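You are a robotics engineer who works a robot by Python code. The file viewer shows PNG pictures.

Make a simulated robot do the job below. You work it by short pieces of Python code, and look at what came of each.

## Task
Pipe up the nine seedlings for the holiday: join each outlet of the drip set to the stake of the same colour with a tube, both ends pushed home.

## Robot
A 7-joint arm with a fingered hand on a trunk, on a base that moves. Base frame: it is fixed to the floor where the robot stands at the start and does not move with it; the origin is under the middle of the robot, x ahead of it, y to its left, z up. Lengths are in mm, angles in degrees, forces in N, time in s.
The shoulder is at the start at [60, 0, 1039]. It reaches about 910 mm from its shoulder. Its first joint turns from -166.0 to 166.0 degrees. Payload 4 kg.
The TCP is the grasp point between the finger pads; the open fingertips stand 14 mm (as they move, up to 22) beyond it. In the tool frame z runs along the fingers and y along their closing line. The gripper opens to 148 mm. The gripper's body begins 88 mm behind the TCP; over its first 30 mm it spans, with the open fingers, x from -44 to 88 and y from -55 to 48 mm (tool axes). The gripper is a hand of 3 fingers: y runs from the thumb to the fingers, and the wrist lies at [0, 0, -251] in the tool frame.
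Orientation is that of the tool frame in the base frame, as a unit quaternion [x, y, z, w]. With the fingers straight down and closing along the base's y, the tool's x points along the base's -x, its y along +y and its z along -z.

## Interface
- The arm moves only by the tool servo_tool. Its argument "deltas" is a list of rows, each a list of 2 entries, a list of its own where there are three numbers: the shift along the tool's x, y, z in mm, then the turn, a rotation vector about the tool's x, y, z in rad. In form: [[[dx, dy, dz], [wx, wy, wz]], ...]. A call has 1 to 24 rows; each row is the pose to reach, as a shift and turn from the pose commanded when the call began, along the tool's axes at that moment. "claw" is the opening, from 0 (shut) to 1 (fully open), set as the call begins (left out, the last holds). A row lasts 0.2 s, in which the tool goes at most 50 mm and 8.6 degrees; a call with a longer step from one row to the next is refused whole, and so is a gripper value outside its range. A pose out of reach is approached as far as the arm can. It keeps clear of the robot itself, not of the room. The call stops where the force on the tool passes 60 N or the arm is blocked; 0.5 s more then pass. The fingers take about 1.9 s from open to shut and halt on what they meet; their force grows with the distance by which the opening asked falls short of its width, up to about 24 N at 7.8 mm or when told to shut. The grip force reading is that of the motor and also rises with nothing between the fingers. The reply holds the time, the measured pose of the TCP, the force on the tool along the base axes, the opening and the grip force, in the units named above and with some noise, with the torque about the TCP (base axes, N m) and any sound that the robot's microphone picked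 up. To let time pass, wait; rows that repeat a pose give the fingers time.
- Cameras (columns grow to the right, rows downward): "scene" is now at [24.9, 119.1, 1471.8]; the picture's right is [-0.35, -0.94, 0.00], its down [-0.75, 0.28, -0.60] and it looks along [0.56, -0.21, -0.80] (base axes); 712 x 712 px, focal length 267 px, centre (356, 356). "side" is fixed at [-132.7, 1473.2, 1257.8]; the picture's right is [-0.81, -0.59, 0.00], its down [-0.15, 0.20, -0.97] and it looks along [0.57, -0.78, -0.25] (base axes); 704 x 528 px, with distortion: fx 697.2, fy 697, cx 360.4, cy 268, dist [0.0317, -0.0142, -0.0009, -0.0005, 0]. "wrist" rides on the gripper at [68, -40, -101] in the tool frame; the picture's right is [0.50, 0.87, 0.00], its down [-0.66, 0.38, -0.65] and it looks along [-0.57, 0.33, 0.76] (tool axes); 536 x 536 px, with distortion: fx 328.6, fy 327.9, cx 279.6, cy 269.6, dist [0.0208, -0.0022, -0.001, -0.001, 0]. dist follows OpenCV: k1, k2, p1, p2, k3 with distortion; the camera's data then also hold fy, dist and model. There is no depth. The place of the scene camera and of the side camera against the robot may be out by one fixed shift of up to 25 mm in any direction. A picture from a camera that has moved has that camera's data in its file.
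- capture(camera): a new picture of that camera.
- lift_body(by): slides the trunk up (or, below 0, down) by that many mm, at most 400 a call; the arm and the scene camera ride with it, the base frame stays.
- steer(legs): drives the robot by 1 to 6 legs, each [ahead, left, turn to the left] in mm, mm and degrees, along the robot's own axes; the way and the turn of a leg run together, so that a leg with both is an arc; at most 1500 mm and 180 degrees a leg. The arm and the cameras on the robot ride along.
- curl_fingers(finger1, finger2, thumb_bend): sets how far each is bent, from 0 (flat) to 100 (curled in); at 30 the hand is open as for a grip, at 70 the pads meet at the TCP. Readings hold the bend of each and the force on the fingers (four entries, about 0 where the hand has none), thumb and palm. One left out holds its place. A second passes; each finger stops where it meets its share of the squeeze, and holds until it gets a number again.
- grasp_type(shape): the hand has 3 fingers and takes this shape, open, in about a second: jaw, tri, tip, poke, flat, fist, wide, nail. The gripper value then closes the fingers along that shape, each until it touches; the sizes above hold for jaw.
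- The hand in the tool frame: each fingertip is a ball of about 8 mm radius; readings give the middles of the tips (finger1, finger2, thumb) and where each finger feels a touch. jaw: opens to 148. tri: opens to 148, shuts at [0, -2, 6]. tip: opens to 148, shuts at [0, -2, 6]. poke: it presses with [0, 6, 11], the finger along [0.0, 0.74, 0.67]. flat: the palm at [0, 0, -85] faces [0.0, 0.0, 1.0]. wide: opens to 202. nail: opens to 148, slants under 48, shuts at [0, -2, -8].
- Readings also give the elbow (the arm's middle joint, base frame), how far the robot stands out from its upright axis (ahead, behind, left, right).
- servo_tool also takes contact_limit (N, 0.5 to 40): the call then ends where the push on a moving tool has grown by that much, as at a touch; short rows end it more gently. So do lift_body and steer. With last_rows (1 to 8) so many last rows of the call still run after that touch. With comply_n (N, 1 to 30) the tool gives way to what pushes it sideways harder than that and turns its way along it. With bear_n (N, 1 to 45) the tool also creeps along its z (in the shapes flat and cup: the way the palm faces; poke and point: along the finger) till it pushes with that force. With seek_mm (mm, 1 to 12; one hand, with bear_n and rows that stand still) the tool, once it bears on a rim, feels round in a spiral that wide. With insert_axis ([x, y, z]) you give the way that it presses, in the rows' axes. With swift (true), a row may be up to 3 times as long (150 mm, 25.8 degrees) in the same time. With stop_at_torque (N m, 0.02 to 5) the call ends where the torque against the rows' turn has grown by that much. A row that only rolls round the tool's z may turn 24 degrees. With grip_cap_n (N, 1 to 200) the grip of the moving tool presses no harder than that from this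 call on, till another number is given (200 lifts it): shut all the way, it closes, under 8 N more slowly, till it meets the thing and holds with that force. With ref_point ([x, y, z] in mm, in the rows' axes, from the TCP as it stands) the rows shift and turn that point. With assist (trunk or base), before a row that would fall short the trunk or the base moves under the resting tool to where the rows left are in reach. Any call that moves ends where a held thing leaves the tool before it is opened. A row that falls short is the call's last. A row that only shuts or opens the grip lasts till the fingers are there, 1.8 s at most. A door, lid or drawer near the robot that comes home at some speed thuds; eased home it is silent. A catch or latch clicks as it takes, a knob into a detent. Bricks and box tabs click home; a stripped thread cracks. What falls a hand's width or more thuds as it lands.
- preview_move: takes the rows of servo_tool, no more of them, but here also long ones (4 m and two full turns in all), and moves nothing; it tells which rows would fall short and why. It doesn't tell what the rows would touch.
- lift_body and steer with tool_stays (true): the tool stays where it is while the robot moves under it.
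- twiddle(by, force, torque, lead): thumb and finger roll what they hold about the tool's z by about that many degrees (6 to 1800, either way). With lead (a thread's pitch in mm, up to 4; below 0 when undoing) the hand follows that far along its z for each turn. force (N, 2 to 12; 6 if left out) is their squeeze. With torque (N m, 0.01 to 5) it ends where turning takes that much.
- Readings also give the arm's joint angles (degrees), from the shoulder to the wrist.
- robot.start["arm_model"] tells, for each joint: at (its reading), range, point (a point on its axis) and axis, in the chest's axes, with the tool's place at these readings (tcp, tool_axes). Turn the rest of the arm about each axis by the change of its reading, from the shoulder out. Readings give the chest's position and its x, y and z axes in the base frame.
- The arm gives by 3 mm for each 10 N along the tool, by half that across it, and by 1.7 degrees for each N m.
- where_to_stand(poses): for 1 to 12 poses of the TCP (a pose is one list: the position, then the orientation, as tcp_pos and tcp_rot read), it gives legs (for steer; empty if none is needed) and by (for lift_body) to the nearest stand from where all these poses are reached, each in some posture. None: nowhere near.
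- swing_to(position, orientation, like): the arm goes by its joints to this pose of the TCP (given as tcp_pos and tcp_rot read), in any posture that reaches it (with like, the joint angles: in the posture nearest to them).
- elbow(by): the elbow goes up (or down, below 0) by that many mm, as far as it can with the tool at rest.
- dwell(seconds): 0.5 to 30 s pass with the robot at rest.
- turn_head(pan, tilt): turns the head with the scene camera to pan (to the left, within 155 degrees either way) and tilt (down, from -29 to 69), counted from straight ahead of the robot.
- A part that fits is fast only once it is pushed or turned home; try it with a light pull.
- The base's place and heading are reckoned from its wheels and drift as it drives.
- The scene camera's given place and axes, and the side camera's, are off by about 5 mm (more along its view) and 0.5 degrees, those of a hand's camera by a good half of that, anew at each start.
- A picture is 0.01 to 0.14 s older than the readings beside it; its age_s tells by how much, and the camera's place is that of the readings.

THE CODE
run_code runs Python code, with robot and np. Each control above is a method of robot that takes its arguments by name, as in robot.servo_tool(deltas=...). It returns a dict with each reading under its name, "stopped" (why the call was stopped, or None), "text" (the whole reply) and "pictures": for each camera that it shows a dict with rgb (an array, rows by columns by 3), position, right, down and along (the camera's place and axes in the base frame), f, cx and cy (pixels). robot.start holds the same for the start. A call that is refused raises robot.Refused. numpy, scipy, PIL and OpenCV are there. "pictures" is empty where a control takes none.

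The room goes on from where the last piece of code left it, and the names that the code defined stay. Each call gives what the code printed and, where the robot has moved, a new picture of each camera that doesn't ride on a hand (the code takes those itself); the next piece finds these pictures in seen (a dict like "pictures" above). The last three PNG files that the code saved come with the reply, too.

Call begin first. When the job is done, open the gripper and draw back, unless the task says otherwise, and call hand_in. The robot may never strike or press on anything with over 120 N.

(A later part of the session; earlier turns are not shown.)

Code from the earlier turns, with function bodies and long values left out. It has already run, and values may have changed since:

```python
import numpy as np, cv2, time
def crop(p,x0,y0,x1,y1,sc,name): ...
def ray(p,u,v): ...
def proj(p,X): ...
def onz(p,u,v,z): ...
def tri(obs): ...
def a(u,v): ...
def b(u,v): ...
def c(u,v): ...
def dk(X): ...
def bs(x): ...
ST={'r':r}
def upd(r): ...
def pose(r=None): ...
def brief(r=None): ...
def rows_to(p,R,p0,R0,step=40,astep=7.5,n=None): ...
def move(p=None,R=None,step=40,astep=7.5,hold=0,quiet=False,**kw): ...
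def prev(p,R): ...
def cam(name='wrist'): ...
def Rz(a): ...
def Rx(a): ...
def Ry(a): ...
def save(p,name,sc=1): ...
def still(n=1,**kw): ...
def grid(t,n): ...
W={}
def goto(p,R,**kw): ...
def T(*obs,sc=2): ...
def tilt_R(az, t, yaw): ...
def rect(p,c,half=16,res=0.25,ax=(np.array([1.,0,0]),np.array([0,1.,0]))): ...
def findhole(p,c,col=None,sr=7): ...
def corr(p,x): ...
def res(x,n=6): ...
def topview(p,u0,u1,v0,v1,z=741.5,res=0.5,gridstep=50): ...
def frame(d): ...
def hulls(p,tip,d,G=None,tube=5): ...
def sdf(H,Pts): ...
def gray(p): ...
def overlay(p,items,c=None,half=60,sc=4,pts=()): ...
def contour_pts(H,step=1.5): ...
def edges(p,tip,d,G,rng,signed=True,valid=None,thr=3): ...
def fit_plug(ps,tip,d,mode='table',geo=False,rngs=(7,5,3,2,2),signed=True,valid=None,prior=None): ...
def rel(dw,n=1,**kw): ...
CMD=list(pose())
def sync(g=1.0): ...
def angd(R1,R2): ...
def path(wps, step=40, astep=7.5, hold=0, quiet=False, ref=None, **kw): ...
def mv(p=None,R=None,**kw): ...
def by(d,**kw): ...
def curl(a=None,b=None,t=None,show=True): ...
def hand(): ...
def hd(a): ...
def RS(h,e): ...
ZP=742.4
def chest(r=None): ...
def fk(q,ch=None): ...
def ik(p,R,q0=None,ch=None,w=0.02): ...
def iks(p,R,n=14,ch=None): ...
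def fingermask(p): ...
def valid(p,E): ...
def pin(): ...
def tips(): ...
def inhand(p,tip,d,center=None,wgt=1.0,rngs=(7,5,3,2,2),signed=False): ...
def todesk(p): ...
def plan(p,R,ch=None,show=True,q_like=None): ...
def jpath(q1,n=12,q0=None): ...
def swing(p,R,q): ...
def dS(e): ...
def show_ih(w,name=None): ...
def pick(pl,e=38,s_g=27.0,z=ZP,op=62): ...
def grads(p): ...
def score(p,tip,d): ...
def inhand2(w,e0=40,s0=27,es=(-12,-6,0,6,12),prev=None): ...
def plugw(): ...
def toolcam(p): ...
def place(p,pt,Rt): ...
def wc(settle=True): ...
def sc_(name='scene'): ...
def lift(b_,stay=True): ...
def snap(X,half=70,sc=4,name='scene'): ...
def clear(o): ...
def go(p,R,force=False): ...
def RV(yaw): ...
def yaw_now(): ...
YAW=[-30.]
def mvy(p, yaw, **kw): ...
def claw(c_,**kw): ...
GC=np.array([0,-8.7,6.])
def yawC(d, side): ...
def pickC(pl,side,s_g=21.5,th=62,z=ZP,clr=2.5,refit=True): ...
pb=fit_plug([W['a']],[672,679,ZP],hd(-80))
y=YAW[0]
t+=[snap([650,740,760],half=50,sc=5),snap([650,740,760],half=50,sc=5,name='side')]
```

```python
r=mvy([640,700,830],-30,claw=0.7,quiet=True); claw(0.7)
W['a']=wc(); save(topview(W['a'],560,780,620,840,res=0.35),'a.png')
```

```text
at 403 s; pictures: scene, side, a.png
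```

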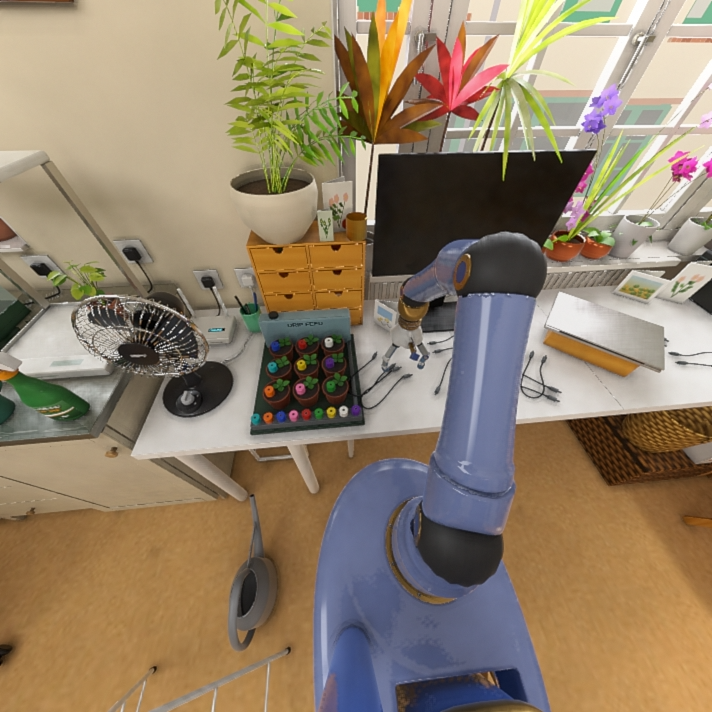

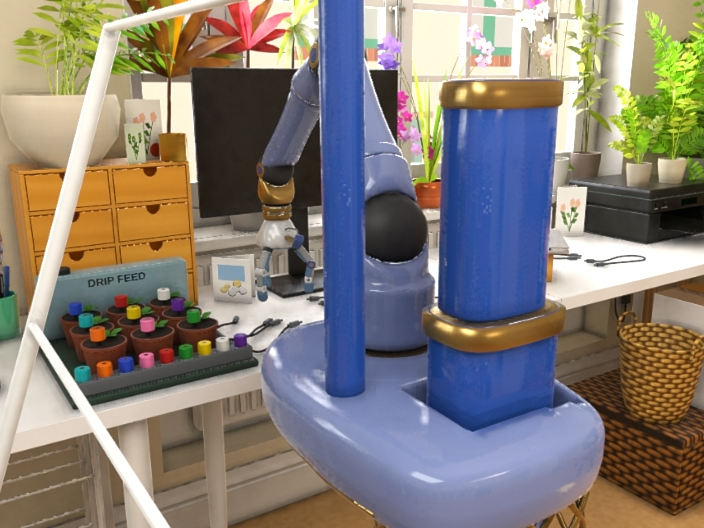

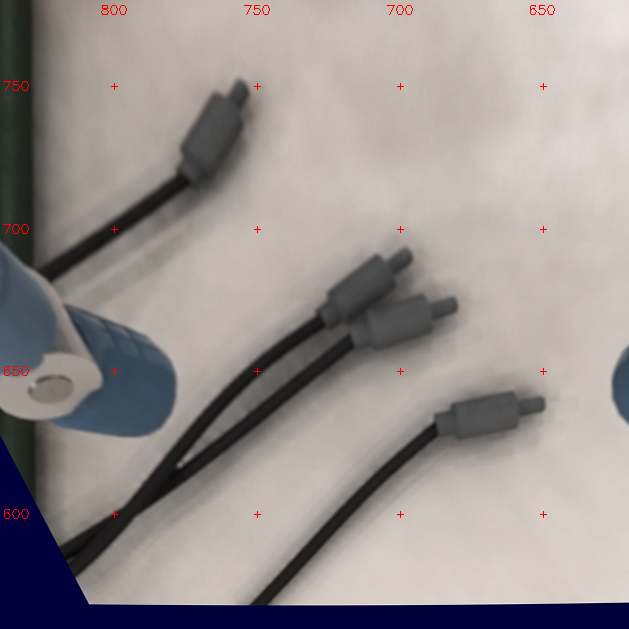

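```python
def held():
    f=ST['r']['finger forces']; return min(f[4],f[0]+f[1])>1.2
GC=np.array([0,-7.,6.])
def pickC(pl,side,s_g=21.5,th=61,z=ZP,clr=4.5,refit=True,slide=0,cap=9,up=10):
    yaw=yawC(pl[1],side); R=RV(yaw); g=pl[0]-s_g*pl[1]; g[2]=z
    ref=GC+[0,-clr,0]
    r=mvy(g+[0,0,50]-R@ref,yaw,quiet=True,grip_cap_n=cap)
    if r['stopped']: return None
    curl(70,70,45,show=False)
    r=mv(g+[0,0,18],R,ref=ref,step=16,quiet=True)
    w=wc(); p2=pl
    if refit:
        p2=fit_plug([w],pl[0],pl[1],valid=valid,rngs=(8,6,4,2,2)); print('refit',p2[0]-pl[0],np.degrees(np.cross(pl[1],p2[1])[2]).round(1),p2[3])
        if p2[3][1][0]<25 or p2[3][0]>0.5 or np.linalg.norm(p2[0]-pl[0])>5: print('refit not used'); p2=pl
    t=[overlay(w,[p2[:2]],half=55,sc=3)]
    yaw=yaw+np.degrees(np.cross(pl[1],p2[1])[2]); R=RV(yaw); YAW[0]=yaw; g=p2[0]-(s_g-slide)*p2[1]; g[2]=z
    curl(t=th,show=False); upd(robot.dwell(seconds=0.5))
    r=mv(g+[0,0,8],R,ref=ref,step=6,quiet=True)
    r=mv(g+[0,0,-2],R,ref=ref,step=0.9,contact_limit=2.0,quiet=True); z1=pose()[0][2]-6
    if z1>g[2]+5: print('touch too high',z1); hand(); t.append(overlay(wc(),[p2[:2]],half=55,sc=3)); save(np.hstack(t),'p.png'); by([0,0,30]); return None
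    for k in range(2):
        r=mv(np.r_[(g-slide*p2[1]-R@GC)[:2],CMD[0][2]+(0.3 if k==0 else 0)],step=5,quiet=True)
        if not r['stopped']: break
    curl(70,70,77,show=False); upd(robot.dwell(seconds=1)); hand()
    r=by([0,0,up],step=4,quiet=True); w=wc(settle=False); hand()
    t.append(overlay(w,[],c=np.array([285,235]),half=55,sc=3)); save(np.hstack(t),'p.png')
    return held()
pb=fit_plug([W['a']],[673,680,ZP],hd(-74)); print(pb)
ok=pickC(pb,+1,s_g=20,th=64,slide=17,clr=2.5,refit=False); print(ok)
if ok:
    y=YAW[0]
    r=mvy(CMD[0]+[5,10,45],y,step=12,quiet=True)
    r=mvy([720,760,830],y-20,step=12); hand(); upd(robot.dwell(seconds=0.5))
    t=[snap([650,740,760],half=50,sc=5),snap([650,740,760],half=50,sc=5,name='side')]
    save(grid(t,2),'a.png')
```

```text
(array([673.25, 680.62, 742.4 ]), array([ 0.32, -0.95,  0.  ]), array([10.8 , 32.3 , 38.6 ,  2.75,  6.4 ,  4.2 ]), (0.16, [67]))
t 416.0 pos [664.09 680.67 750.1 ] F [-0.46  0.36  1.6 ] w 9.4 gf 1.3 q [38, 58, 44, 94, -51, 50, -171] stop stopped in row 9: the force on the tool changed by as much as was asked; the commanded pose now lies on the row's line, as far along as the tool got 
  tips [[7.3, 5.9, 7.3], [-8.4, 5.3, 6.6], [0.2, -6.8, 4.6]] ff [0.0, 4.9, 0.0, 0.0, 4.7, 0.0] gf 5.0 touch [None, [-6.2, 1.5, 9.5], [-1.7, -2.4, 8.2]] F [-0.48  0.14  1.4 ]
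t 421.2 pos [659.56 698.3  759.6 ] F [ 0.19 -0.78  0.1 ] w 0.2 gf 0.1 q [37, 57, 45, 96, -50, 50, -169] stop stopped in row 3: the held thing left the tool; the commanded pose is now the measured one 
  tips [[7.8, 6.1, 6.4], [-8.1, 4.6, 6.6], [0.2, -4.9, 3.9]] ff [0.0, 0.1, 0.1, 0.0, 0.1, 0.1] gf 0.1 touch None F [ 0.19 -0.78  0.1 ]
False
at 421 s; pictures: scene, side, p.png
```

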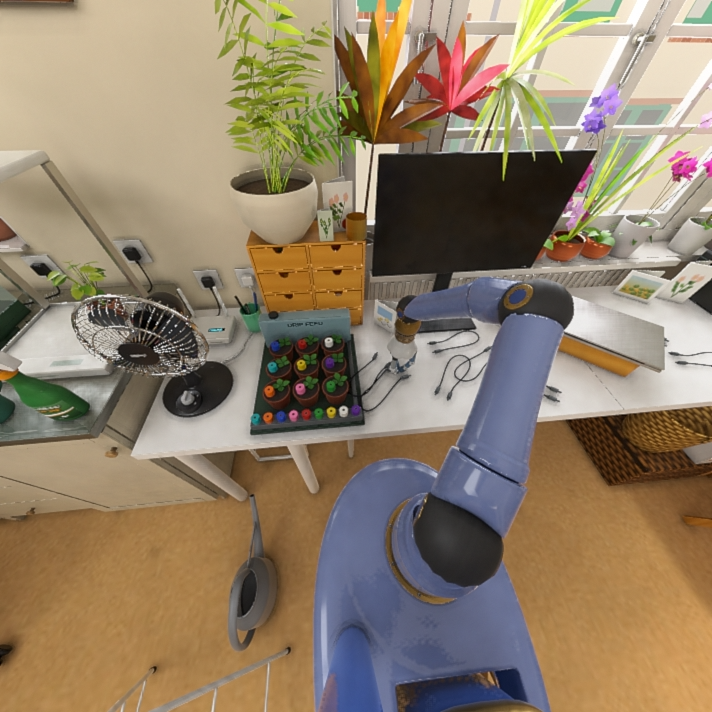

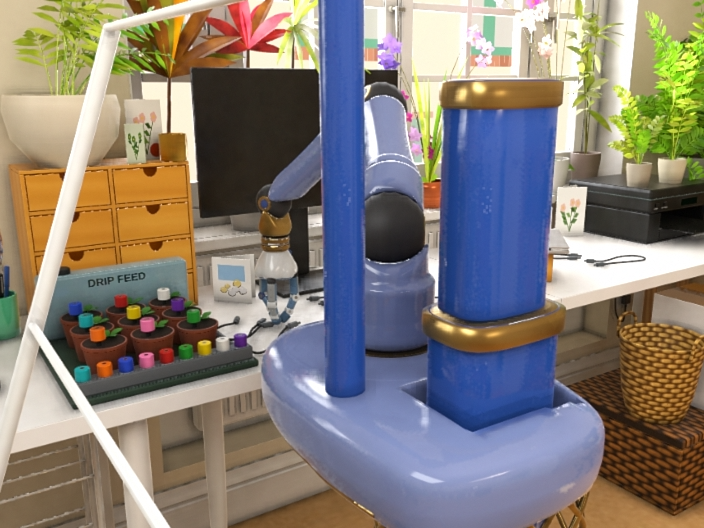

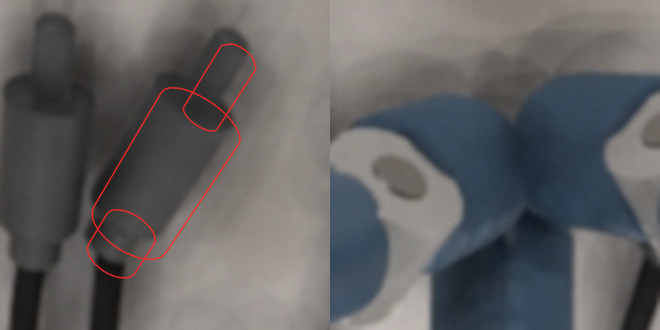

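```python
def survey(u,v,z=850,yaw=-30,name='a.png',half=130,res=0.4,tilt=0):
    by([0,0,max(1,z-CMD[0][2])],quiet=True,claw=0.7) if CMD[0][2]<z-30 else None
    off=(z-742)*0.86
    c_=np.array([u,v,0])-hd(yaw+30)*off*0.55
    r=mvy([c_[0],c_[1],z],yaw,claw=0.8,quiet=True); claw(0.8)
    W['a']=wc(); save(topview(W['a'],u-half,u+half,v-half,v+half,res=res,z=ZP),name)
survey(660,730)
```

```text
at 428 s; pictures: scene, side, a.png
```

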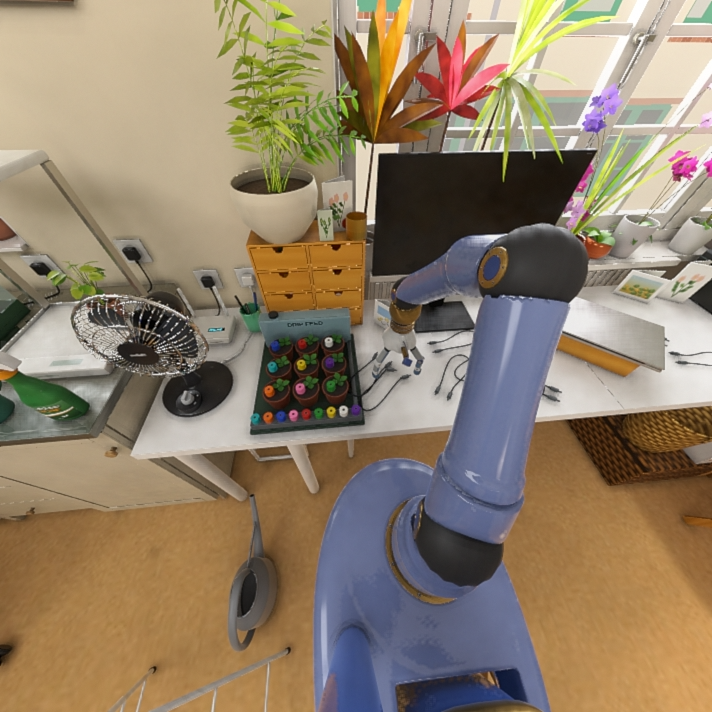

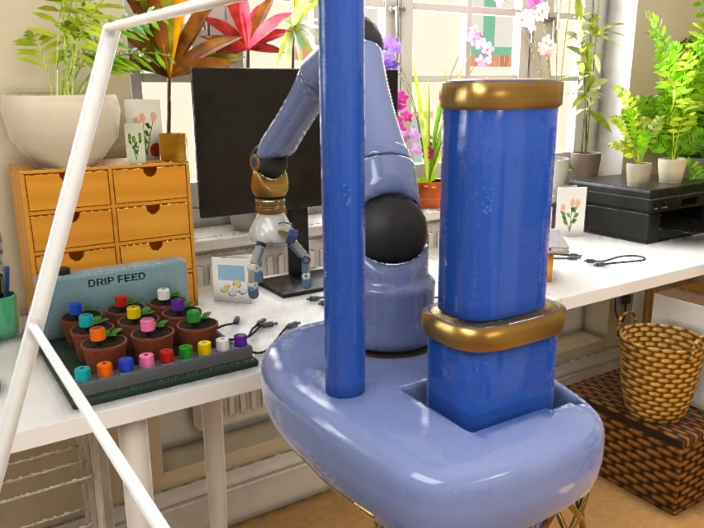

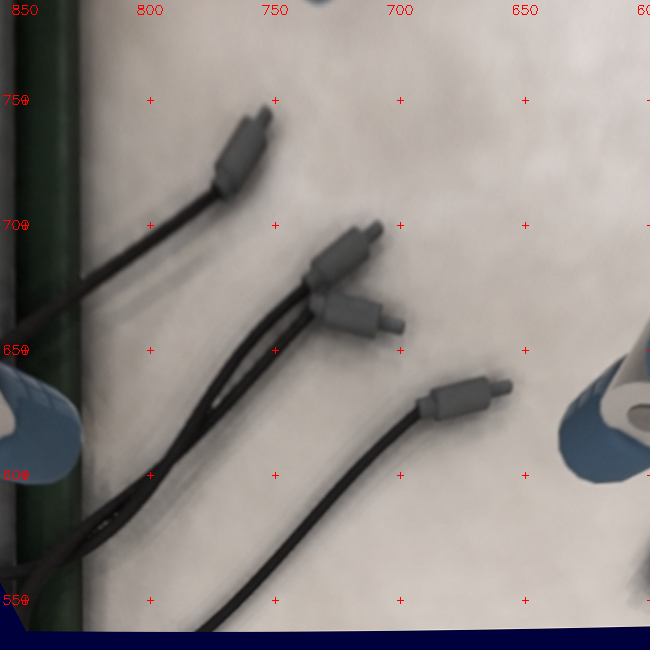

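```python
PV=np.array([0,8.,6.])
def yawP(d,sgn):
    h=np.degrees(np.arctan2(d[1],d[0])); y=h+90*sgn   # sgn=+1: tip toward the thumb side
    return (y+55+180)%360-180-55
def pinched():
    f=ST['r']['finger forces']; return min(f[0],f[1])>1.0
def pickV(pl,sgn,s_g=24,op=62,z=ZP,refit=True,up=10,cap=200,sq=72):
    yaw=yawP(pl[1],sgn); R=RV(yaw); g=pl[0]-s_g*pl[1]; g[2]=z; ref=np.array([0,9.5,6.])
    if CMD[0][2]<790: by([0,0,800-CMD[0][2]],quiet=True)
    r=mvy(g+[0,0,60]-R@ref,yaw,quiet=True,grip_cap_n=cap)
    if r['stopped']: return None
    if tips()[2][2]>-30: curl(55,55,100,show=False); upd(robot.dwell(seconds=1))
    curl(op,op,show=False)
    r=mv(g+[0,0,15],R,ref=ref,step=16,quiet=True)
    w=wc(); p2=pl
    if refit:
        p2=fit_plug([w],pl[0],pl[1],valid=valid,rngs=(8,6,4,2,2)); print('refit',p2[0]-pl[0],np.degrees(np.cross(pl[1],p2[1])[2]).round(1),p2[3])
        if p2[3][1][0]<25 or p2[3][0]>0.5 or np.linalg.norm(p2[0]-pl[0])>5: print('refit not used'); p2=pl
    t=[overlay(w,[p2[:2]],half=55,sc=3)]
    yaw=yaw+np.degrees(np.cross(pl[1],p2[1])[2]); R=RV(yaw); YAW[0]=yaw; g=p2[0]-s_g*p2[1]; g[2]=z
    r=mv(g+[0,0,7],R,ref=ref,step=6,quiet=True)
    r=mv(g+[0,0,-2],R,ref=ref,step=0.9,contact_limit=2.0,quiet=True); z1=pose()[0][2]-6
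    if z1>g[2]+5: print('touch too high',z1); hand(); t.append(overlay(wc(),[p2[:2]],half=55,sc=3)); save(np.hstack(t),'p.png'); by([0,0,30]); return None
    curl(sq,sq,show=False); upd(robot.dwell(seconds=0.5))
    r=by([0,0,up],step=4,quiet=True); w=wc(settle=False); hand()
    t.append(overlay(w,[],c=np.array([295,240]),half=55,sc=3)); save(np.hstack(t),'p.png')
    return pinched()
def putV():
    z=CMD[0][2]
    if z>762: by([0,0,758-z],step=10,quiet=True)
    by([0,0,752.5-CMD[0][2]],step=1.5,contact_limit=2,quiet=True)
    curl(61,61,show=False); upd(robot.dwell(seconds=0.5))
    for k in range(2):
        r=by([0,0,810-CMD[0][2]],step=15,quiet=True)
        if not r['stopped']: break
pa=fit_plug([W['a']],[701,707,ZP],hd(-50)); print(pa,yawP(pa[1],1),yawP(pa[1],-1))
ok=pickV(pa,+1,s_g=17,op=63); print(ok)
if ok:
    r=by([0,0,25],step=10,quiet=True)
    r=mvy([600,725,785],YAW[0]-10,step=12); hand()
    t=[snap([630,740,760],half=50,sc=5),snap([630,740,760],half=50,sc=5,name='side')]
    save(grid(t,2),'a.png')
```

```text
(array([699.59, 707.81, 742.4 ]), array([ 0.64, -0.77,  0.  ]), array([10.8 , 32.3 , 38.6 ,  2.75,  6.4 ,  4.2 ]), (0.1, [67])) 39.712472353968224 -140.2875276460318
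refit [ 1.66 -2.09  0.  ] 0.2 (0.09, [86])
t 438.9 pos [696.77 711.28 751.1 ] F [-0.47 -0.17  0.6 ] w 36.1 gf 0.1 q [27, 58, 35, 86, -39, 49, -109] stop stopped in row 9: the force on the tool changed by as much as was asked; the commanded pose now lies on the row's line, as far along as the tool got 
  tips [[15.7, 6.1, 8.2], [-9.8, 4.7, 7.6], [-0.2, 29.2, -38.7]] ff [2.7, 2.7, 0.0, 0.0, 0.0, 0.0] gf 2.3 touch [[9.7, 6.2, 9.5], [-3.3, 5.2, 9.4], None] F [-0.2   0.25  0.8 ]
True
t 445.4 pos [598.68 726.02 784.2 ] F [ 0.68 -0.39  0.3 ] w 37.9 gf 0.1 q [30, 41, 34, 112, -37, 38, -94] stop stopped in row 9: the held thing left the tool; the commanded pose is now the measured one 
  tips [[11.2, 7.1, 6.5], [-4.2, 4.6, 6.3], [0.1, 27.8, -40.6]] ff [0.0, 0.1, 0.0, 0.0, 0.0, 0.0] gf 0.1 touch None F [ 0.68 -0.39  0.3 ]
at 445 s; pictures: scene, side, p.png, a.png
```

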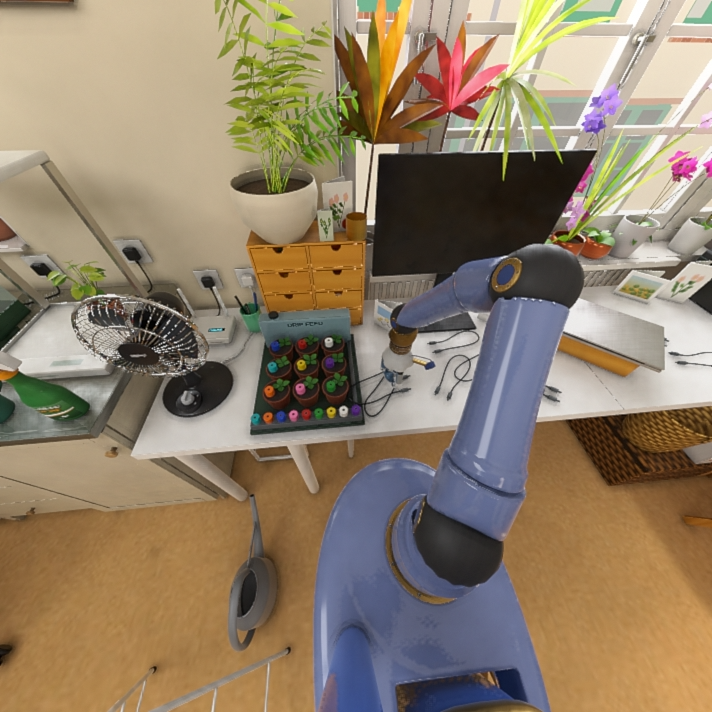

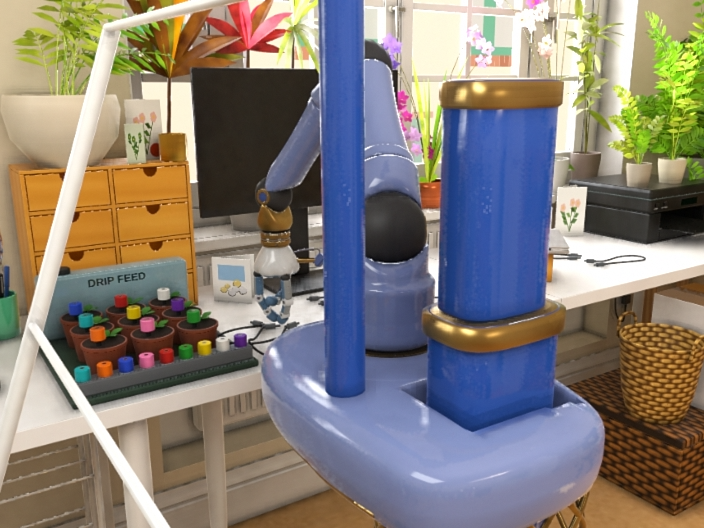

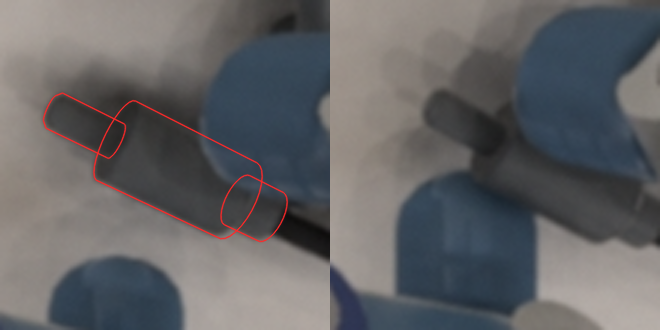

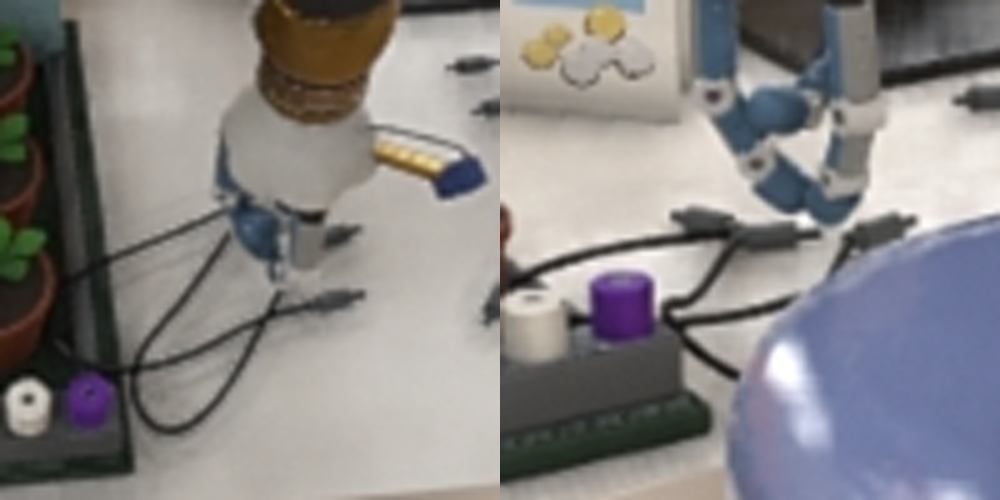

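```python
survey(630,720,z=880,half=160,res=0.4)
save(W['a']['rgb'][20:380,90:450],'b.png',2.5)
```

```text
at 451 s; pictures: scene, side, a.png, b.png
```

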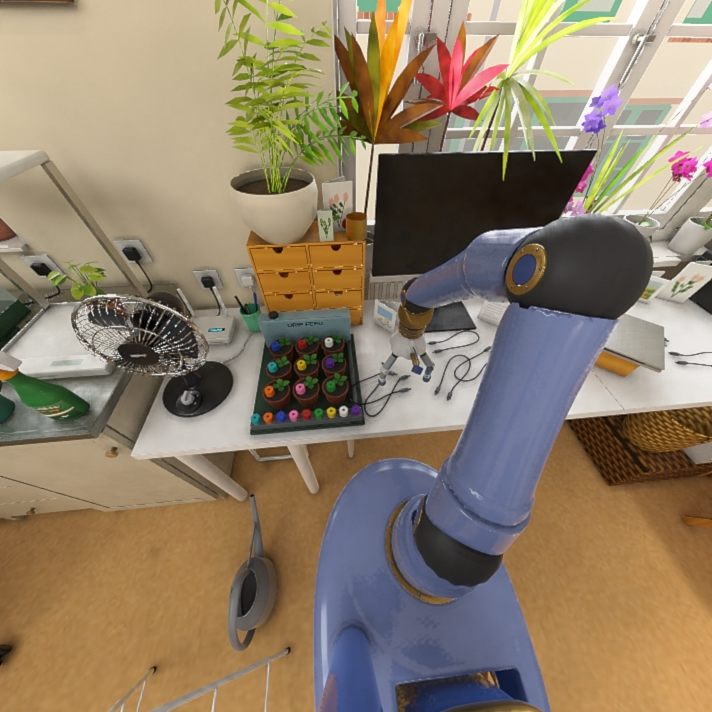

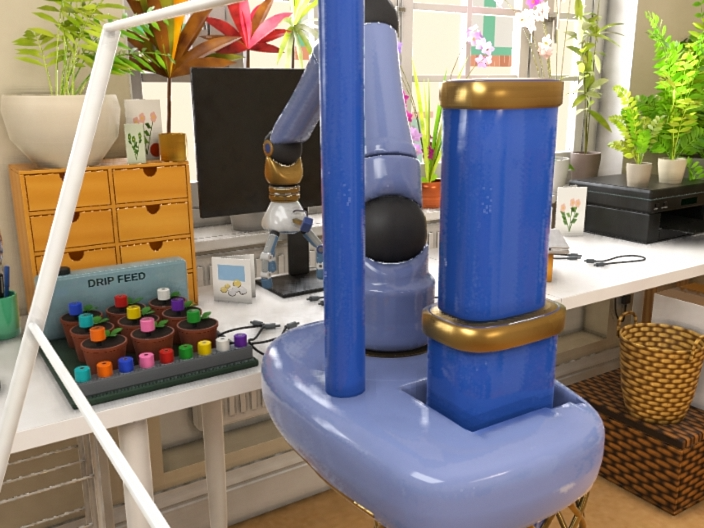

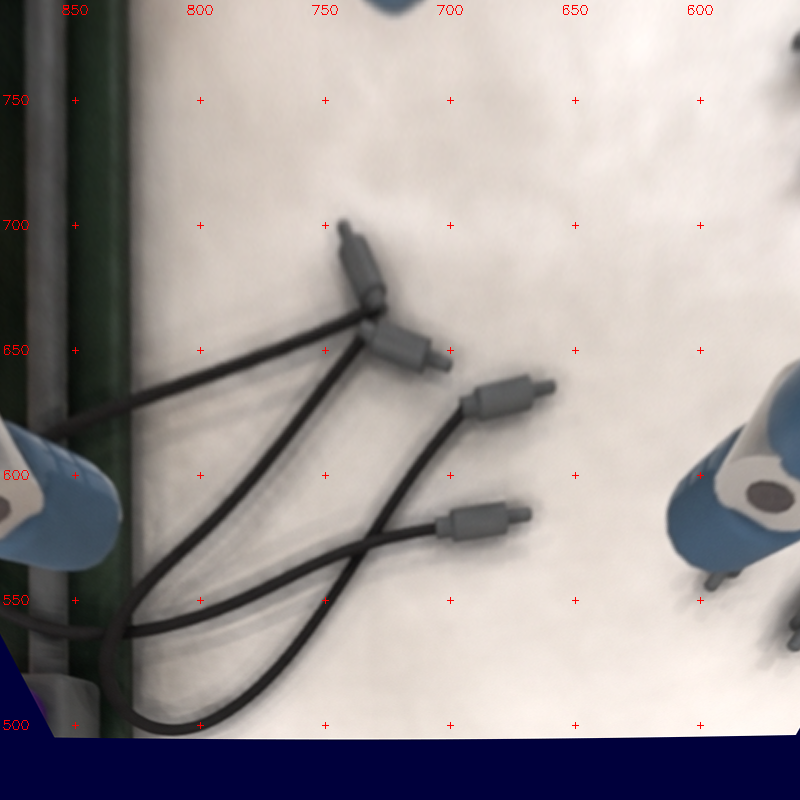

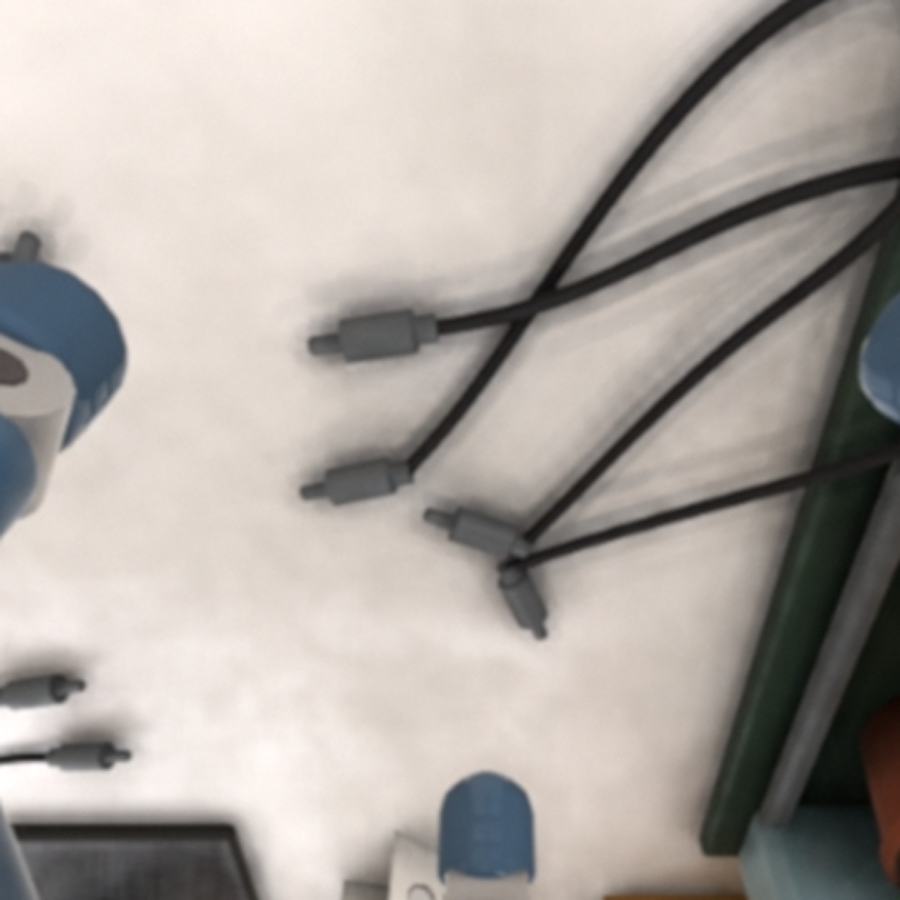

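```python
def pickV(pl,sgn,s_g=23,op=62,z=ZP,refit=True,up=10,cap=200,sq=72):
    yaw=yawP(pl[1],sgn); R=RV(yaw); g=pl[0]-s_g*pl[1]; g[2]=z; ref=np.array([0,7.,6.])
    if CMD[0][2]<790: by([0,0,800-CMD[0][2]],quiet=True)
    r=mvy(g+[0,0,60]-R@ref,yaw,quiet=True,grip_cap_n=cap)
    if r['stopped']: return None
    if tips()[2][2]>-30: curl(55,55,100,show=False); upd(robot.dwell(seconds=1))
    curl(op,op,show=False)
    r=mv(g+[0,0,15],R,ref=ref,step=16,quiet=True)
    w=wc(); p2=pl
    if refit:
        p2=fit_plug([w],pl[0],pl[1],valid=valid,rngs=(8,6,4,2,2)); print('refit',p2[0]-pl[0],np.degrees(np.cross(pl[1],p2[1])[2]).round(1),p2[3])
        if p2[3][1][0]<25 or p2[3][0]>0.5 or np.linalg.norm(p2[0]-pl[0])>6: print('refit not used'); p2=pl
    t=[overlay(w,[p2[:2]],half=55,sc=3)]
    yaw=yaw+np.degrees(np.cross(pl[1],p2[1])[2]); R=RV(yaw); YAW[0]=yaw; g=p2[0]-s_g*p2[1]; g[2]=z
    r=mv(g+[0,0,7],R,ref=ref,step=6,quiet=True)
    r=mv(g+[0,0,-2],R,ref=ref,step=0.9,contact_limit=2.0,quiet=True); z1=pose()[0][2]-6
    if z1>g[2]+5: print('touch too high',z1); hand(); t.append(overlay(wc(),[p2[:2]],half=55,sc=3)); save(np.hstack(t),'p.png'); by([0,0,30]); return None
    curl(66,66,show=False); curl(sq,sq,show=False); upd(robot.dwell(seconds=0.5))
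    r=by([0,0,up],step=4,quiet=True); w=wc(settle=False); hand()
    t.append(overlay(w,[],c=np.array([295,240]),half=55,sc=3)); save(np.hstack(t),'p.png')
    return pinched()
pa=fit_plug([W['a']],[585,668,ZP],hd(-85)); print(pa,yawP(pa[1],1),yawP(pa[1],-1))
ok=pickV(pa,+1); print(ok)
if ok:
    r=by([0,0,12],step=10,quiet=True)
    r=mvy([612,738,772],YAW[0]+30,step=12); hand()
    putV()
    survey(630,740,z=880,half=160,res=0.45)
```

```text
(array([584.75, 667.68, 742.4 ]), array([ 0.16, -0.99,  0.  ]), array([10.8 , 32.3 , 38.6 ,  2.75,  6.4 ,  4.2 ]), (0.25, [81])) 9.036822037542407 -170.9631779624576
refit [-1.74 -0.64  0.  ] 0.3 (0.17, [105])
t 460.3 pos [579.8  683.25 750.8 ] F [-0.14 -0.48  1.3 ] w 36.4 gf 0.7 q [30, 43, 26, 114, -35, 30, -80] stop stopped in row 9: the force on the tool changed by as much as was asked; the commanded pose now lies on the row's line, as far along as the tool got 
  tips [[13.0, 3.5, 9.1], [-10.6, 1.9, 5.4], [-0.1, 28.4, -40.0]] ff [5.2, 4.7, 0.1, 0.0, 0.1, 0.0] gf 5.3 touch [[6.5, 4.2, 10.2], [-5.7, 3.1, 9.0], None] F [ 0.27  0.42 -1.2 ]
True
t 466.9 pos [613.51 738.36 773.6 ] F [-0.07 -0.67 -0.1 ] w 41.9 gf 4.4 q [28, 45, 35, 108, -39, 40, -99] stop None 
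  tips [[12.7, 2.9, 9.3], [-10.8, 1.6, 6.1], [0.0, 27.4, -41.5]] ff [5.2, 4.8, 0.1, 0.0, 0.0, 0.0] gf 4.4 touch [[7.0, 2.5, 9.7], [-4.4, 2.0, 9.1], None] F [-0.07 -0.67 -0.1 ]
t 469.4 pos [613.02 737.65 754.7 ] F [-0.35  0.08  0.6 ] w 42.4 gf 6.1 q [27, 47, 33, 108, -41, 37, -98] stop stopped in row 4: the force on the tool changed by as much as was asked; the commanded pose now lies on the row's line, as far along as the tool got
at 477 s; pictures: scene, side, p.png, a.png
```

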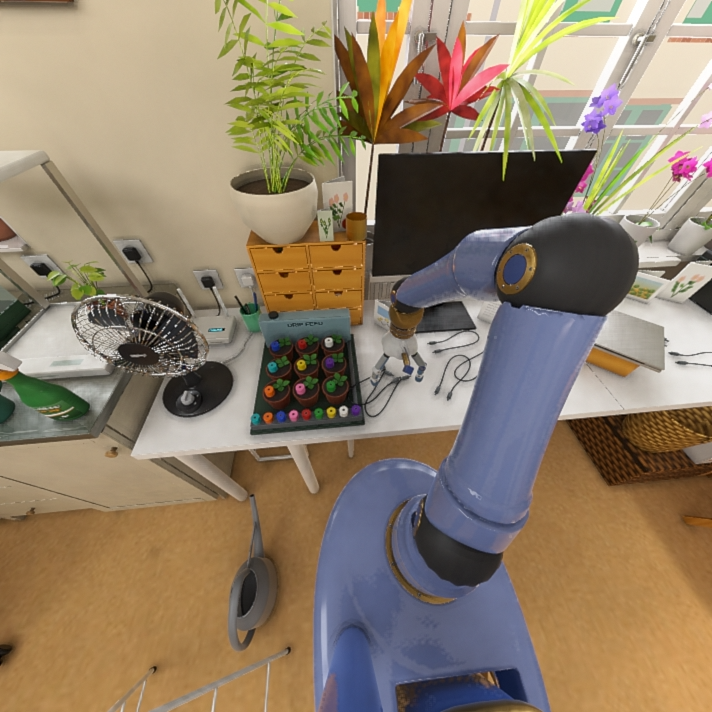

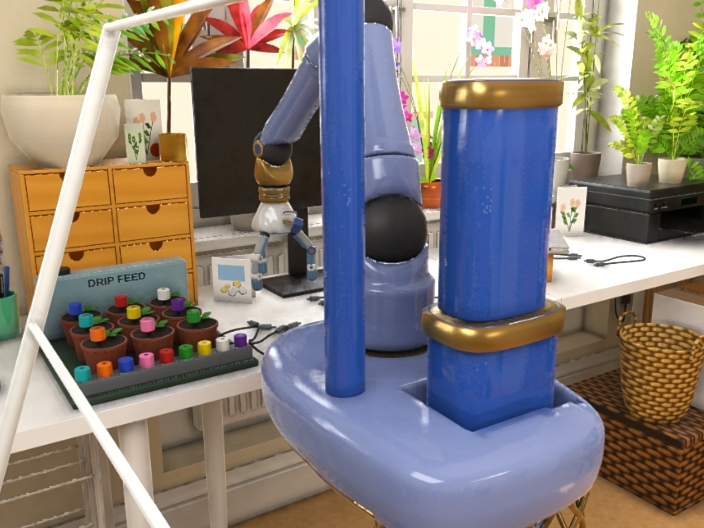

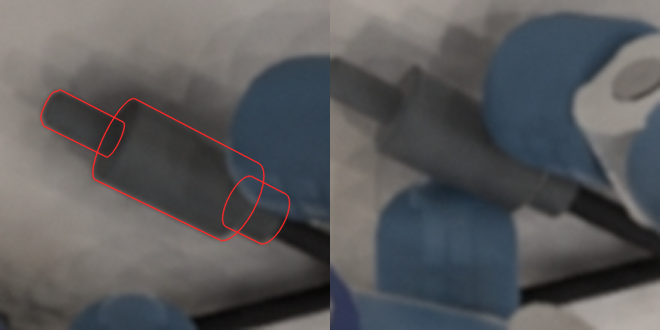

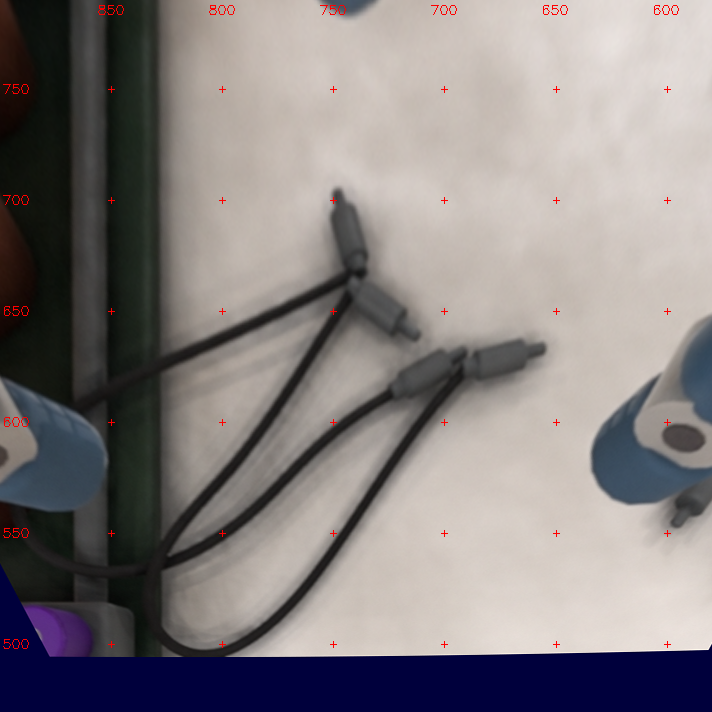

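```python
def base():
    x,y,h=ST['r']['robot x, y, heading']; return dk([x,y,0])[:2],h+20.4
def drive(u,v,stay=False,h=0.):
    b_,h0=base(); d=np.array([u,v])-b_; c_,s_=np.cos(np.radians(h0)),np.sin(np.radians(h0))
    legs=[[float(c_*d[0]+s_*d[1]),float(-s_*d[0]+c_*d[1]),0.]]
    if abs(h-h0)>2: legs.append([0,0,float(h-h0)])
    r=upd(robot.steer(legs=legs,tool_stays=True) if stay else robot.steer(legs=legs)); upd(robot.dwell(seconds=0.5)); sync()
    print('base',base(),r['stopped']); return r
pb=fit_plug([W['a']],[634,654,ZP],hd(-77)); print(pb)
drive(50,753,stay=True); brief()
ok=pickV(pb,+1,s_g=22); print(ok)
if ok:
    r=path([([590,655,760],None),([480,660,760],None)],step=14); hand()
    t=[snap([560,740,760],half=60,sc=4),snap([560,740,760],half=60,sc=4,name='side')]
    save(grid(t,2),'a.png')
```

```text
(array([633.57, 655.25, 742.4 ]), array([ 0.26, -0.97,  0.  ]), array([10.8 , 32.3 , 38.6 ,  2.75,  6.4 ,  4.2 ]), (0.24, [60]))
base (array([ 48.83, 753.16]), -0.3000000000000007) None
t 479.5 pos [568.35 740.45 878.4 ] F [-0.39  0.18  0.6 ] w 116.3 gf 0.1 q [22, 31, 27, 103, -18, 50, -47] stop None 
refit [ 0.24 -1.86  0.  ] 0.3 (0.2, [101])
t 489.3 pos [629.55 669.11 750.4 ] F [-0.47  0.68  0.4 ] w 35.8 gf 0.4 q [28, 55, 29, 87, -34, 46, -91] stop stopped in row 9: the force on the tool changed by as much as was asked; the commanded pose now lies on the row's line, as far along as the tool got 
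  tips [[10.7, 4.8, 8.1], [-9.0, -6.1, 1.8], [0.4, 29.8, -39.5]] ff [3.8, 4.1, 0.1, 0.1, 0.0, 0.0] gf 4.2 touch [[5.8, 0.9, 9.0], [-4.4, -4.2, 11.2], None] F [ 0.99 -0.38 -0.4 ]
True
t 497.8 pos [480.07 659.08 758.4 ] F [ 0.12 -0.6   0.1 ] w 36.6 gf 0.0 q [37, 38, 27, 122, -37, 28, -87] stop None 
  tips [[8.4, 3.1, 5.7], [-4.4, 2.6, 4.1], [0.6, 27.4, -37.8]] ff [0.1, 0.1, 0.0, 0.1, 0.1, 0.0] gf 0.0 touch None F [ 0.12 -0.6   0.1 ]
at 498 s; pictures: scene, side, p.png, a.png
```

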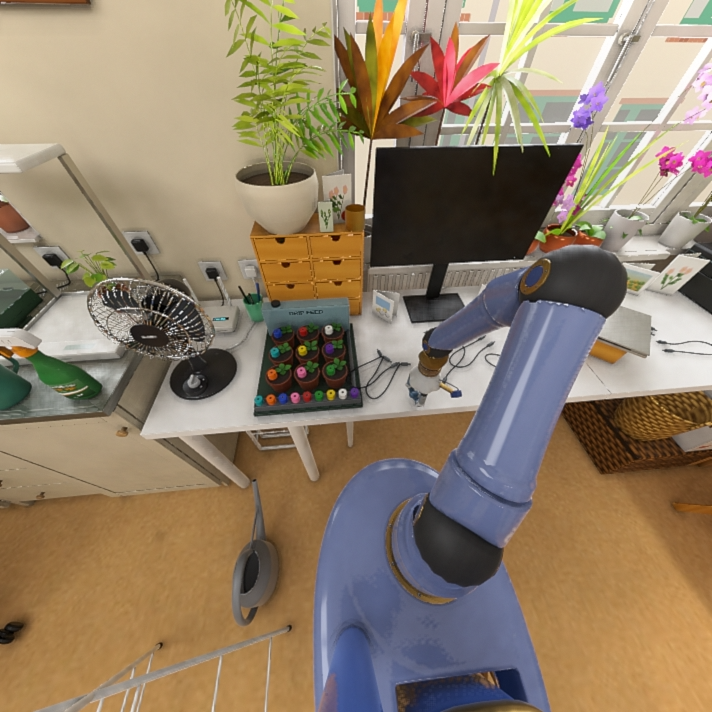

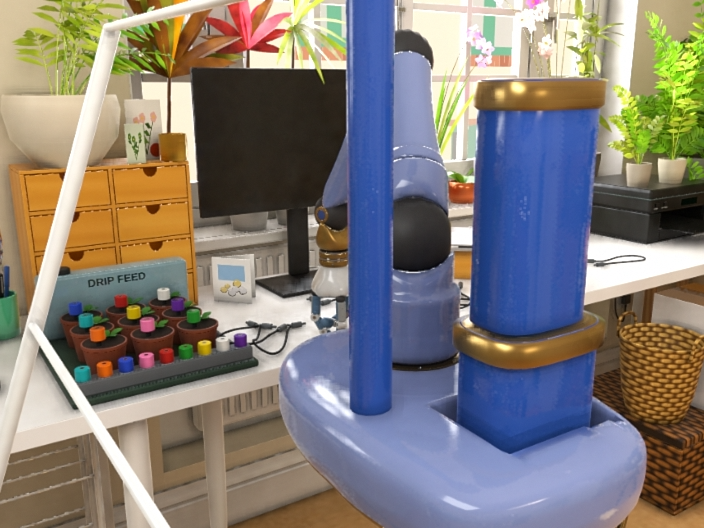

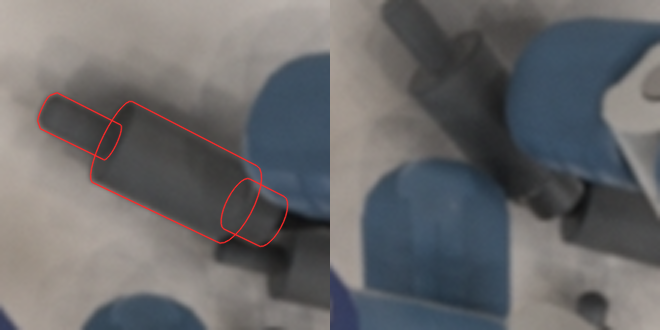

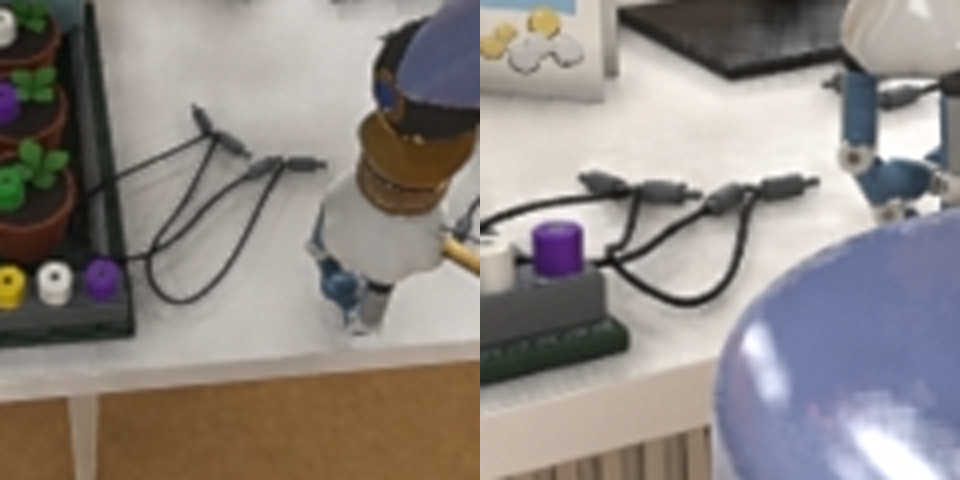

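```python
survey(630,700,z=850,half=90,res=0.4)
pb=fit_plug([W['a']],[632,655,ZP],hd(-85),rngs=(10,7,4,2,2)); print(pb)
save(overlay(W['a'],[pb[:2]],half=60),'b.png')
```

```text
(array([626.04, 647.9 , 742.4 ]), array([-0.09, -1.  ,  0.  ]), array([10.8 , 32.3 , 38.6 ,  2.75,  6.4 ,  4.2 ]), (0.23, [76]))
at 502 s; pictures: scene, side, a.png, b.png
```

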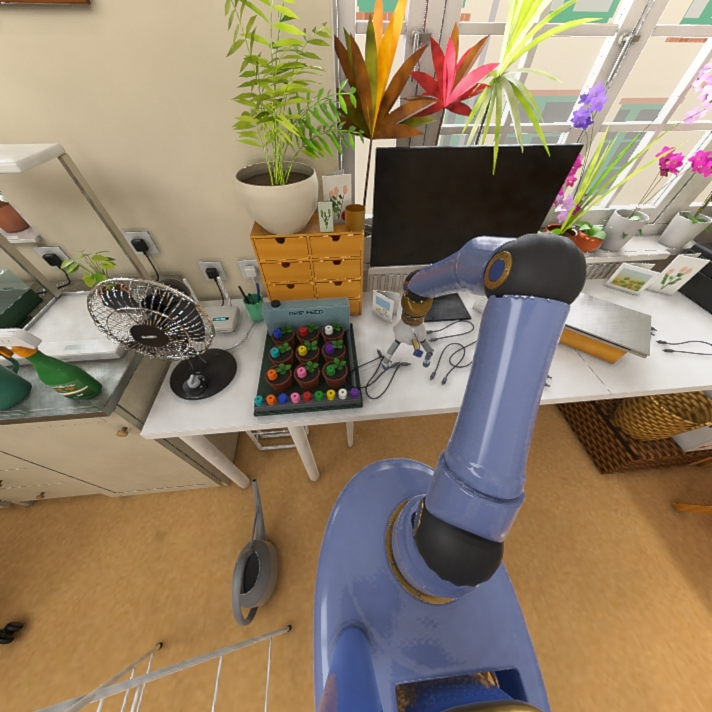

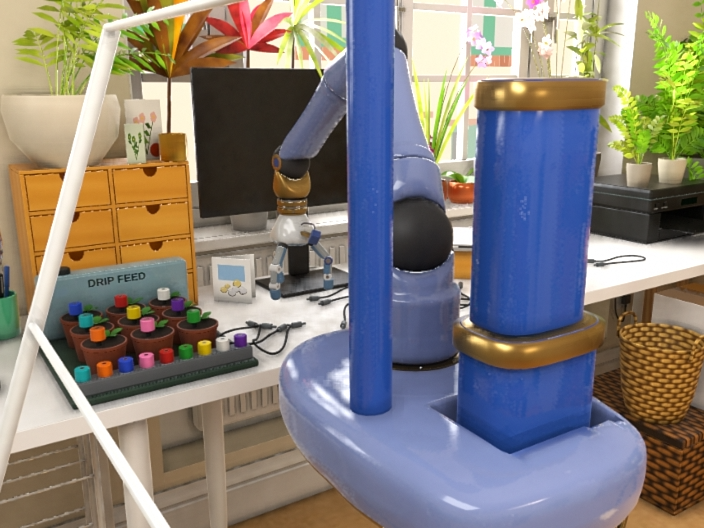

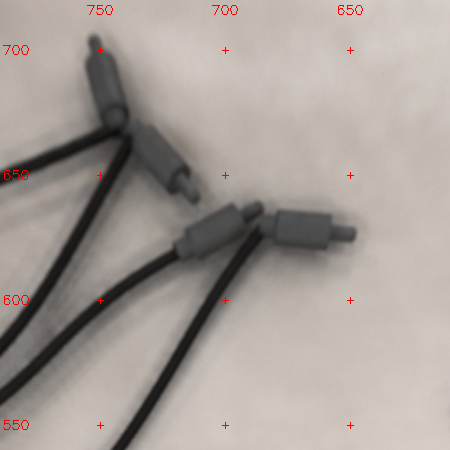

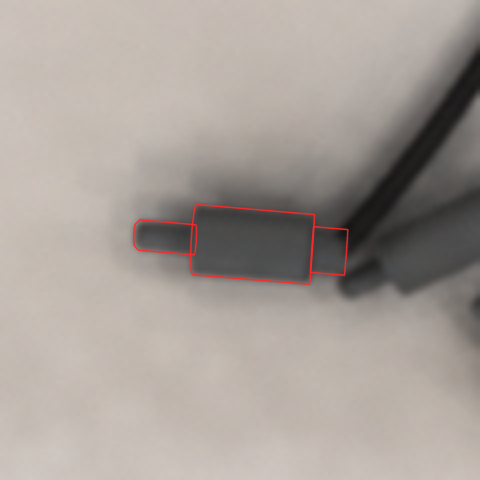

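```python
pl=pb; yaw=yawC(pl[1],1); R=RV(yaw); g=pl[0]-21.5*pl[1]; ref=np.array([0,-5.,-8.])
r=mvy(g+[0,0,60]-R@ref,yaw)
upd(robot.grasp_type(shape='nail')); claw(0.2); hand()
r=mv(g+[0,0,22],R,ref=ref,step=16,quiet=True)
w=wc(); p2=fit_plug([w],pl[0],pl[1],valid=valid,rngs=(8,6,4,2,2)); print(p2[0]-pl[0],p2[3]); t=[overlay(w,[p2[:2]],half=60,sc=3)]
g=p2[0]-21.5*p2[1]
r=mv(g+[0,0,12],R,ref=ref,step=6,quiet=True)
r=mv(g+[0,0,-3],R,ref=ref,step=0.9,contact_limit=2.5); hand()
C0=np.array([285,255])
t.append(overlay(wc(),[],c=C0,half=60,sc=3))
r=upd(robot.servo_tool(deltas=[[[0,0,0],[0,0,0]]]*10,claw=0,grip_cap_n=5,bear_n=3)); sync(); brief(); hand()
t.append(overlay(wc(),[],c=C0,half=60,sc=3)); hand()
r=by([0,0,16],step=8); hand()
t.append(overlay(wc(),[],c=C0,half=60,sc=3))
upd(robot.dwell(seconds=15)); hand(); t.append(overlay(wc(),[],c=C0,half=60,sc=3))
t.append(snap(g,half=30,sc=6,name='side'))
save(grid(t,3),'a.png')
```

```text
t 505.9 pos [623.44 669.18 795.  ] F [ 0.27 -0.43  0.4 ] w 115.0 gf 0.0 q [39, 56, 46, 90, -46, 56, -153] stop None 
  tips [[20.3, 11.1, -8.1], [-19.9, 10.9, -9.6], [0.0, -23.9, -7.6]] ff [0.0, 0.1, 0.0, 0.1, 0.0, 0.0] gf 0.1 touch None F [0.63 0.02 0.8 ]
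[ 1.94 -1.31  0.  ] (0.22, [92])
t 515.1 pos [624.26 670.13 738.4 ] F [1.18 0.55 2.5 ] w 29.5 gf 0.0 q [36, 61, 42, 88, -50, 51, -151] stop stopped in row 12: the force on the tool changed by as much as was asked; the commanded pose now lies on the row's line, as far along as the tool got 
  tips [[20.3, 11.1, -8.1], [-18.3, 12.0, -8.4], [0.0, -23.9, -7.6]] ff [0.1, 0.0, 0.1, 0.0, 0.0, 0.1] gf 0.0 touch None F [1.18 0.55 2.5 ]
t 518.2 pos [624.02 669.93 737.7 ] F [-0.37 -0.14  2.1 ] w 13.9 gf 5.1 q [36, 61, 42, 89, -50, 50, -151] stop None 
  tips [[10.1, 6.5, -8.9], [-9.6, 6.8, -10.4], [0.0, -15.1, -8.6]] ff [2.9, 2.8, 0.0, 0.0, 5.7, 0.0] gf 5.1 touch [[9.5, 3.7, -9.9], [-8.1, 0.7, -2.5], [-0.1, -8.9, -8.1]] F [-0.37 -0.14  2.1 ]
  tips [[10.1, 6.5, -8.9], [-9.6, 6.8, -10.4], [0.0, -15.1, -8.6]] ff [2.9, 2.7, 0.0, 0.1, 5.6, 0.1] gf 4.7 touch [[11.1, 4.4, -10.6], [-7.8, 1.4, -2.9], [-0.6, -9.2, -7.5]] F [ 1.09 -0.34  3.4 ]
t 519.5 pos [623.9  670.53 754.1 ] F [ 0.17  0.7  -0.4 ] w 12.6 gf 3.8 q [37, 60, 43, 89, -49, 52, -152] stop None 
  tips [[10.1, 6.5, -8.9], [-10.4, 7.5, -9.5], [-0.4, -15.1, -8.4]] ff [2.2, 1.9, 0.0, 0.1, 4.1, 0.0] gf 3.8 touch [[10.2, 3.0, -10.0], [-7.4, 0.8, -1.7], [1.2, -9.6, -7.1]] F [ 0.17  0.7  -0.4 ]
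  tips [[10.1, 6.5, -8.9], [-10.4, 7.5, -9.5], [-0.4, -15.1, -8.4]] ff [2.3, 1.9, 0.1, 0.1, 4.1, 0.0] gf 3.4 touch [[10.4, 2.9, -9.8], [-6.9, 0.6, -1.9], [0.6, -8.9, -7.7]] F [0.41 0.05 0.1 ]
at 535 s; pictures: scene, side, a.png
```

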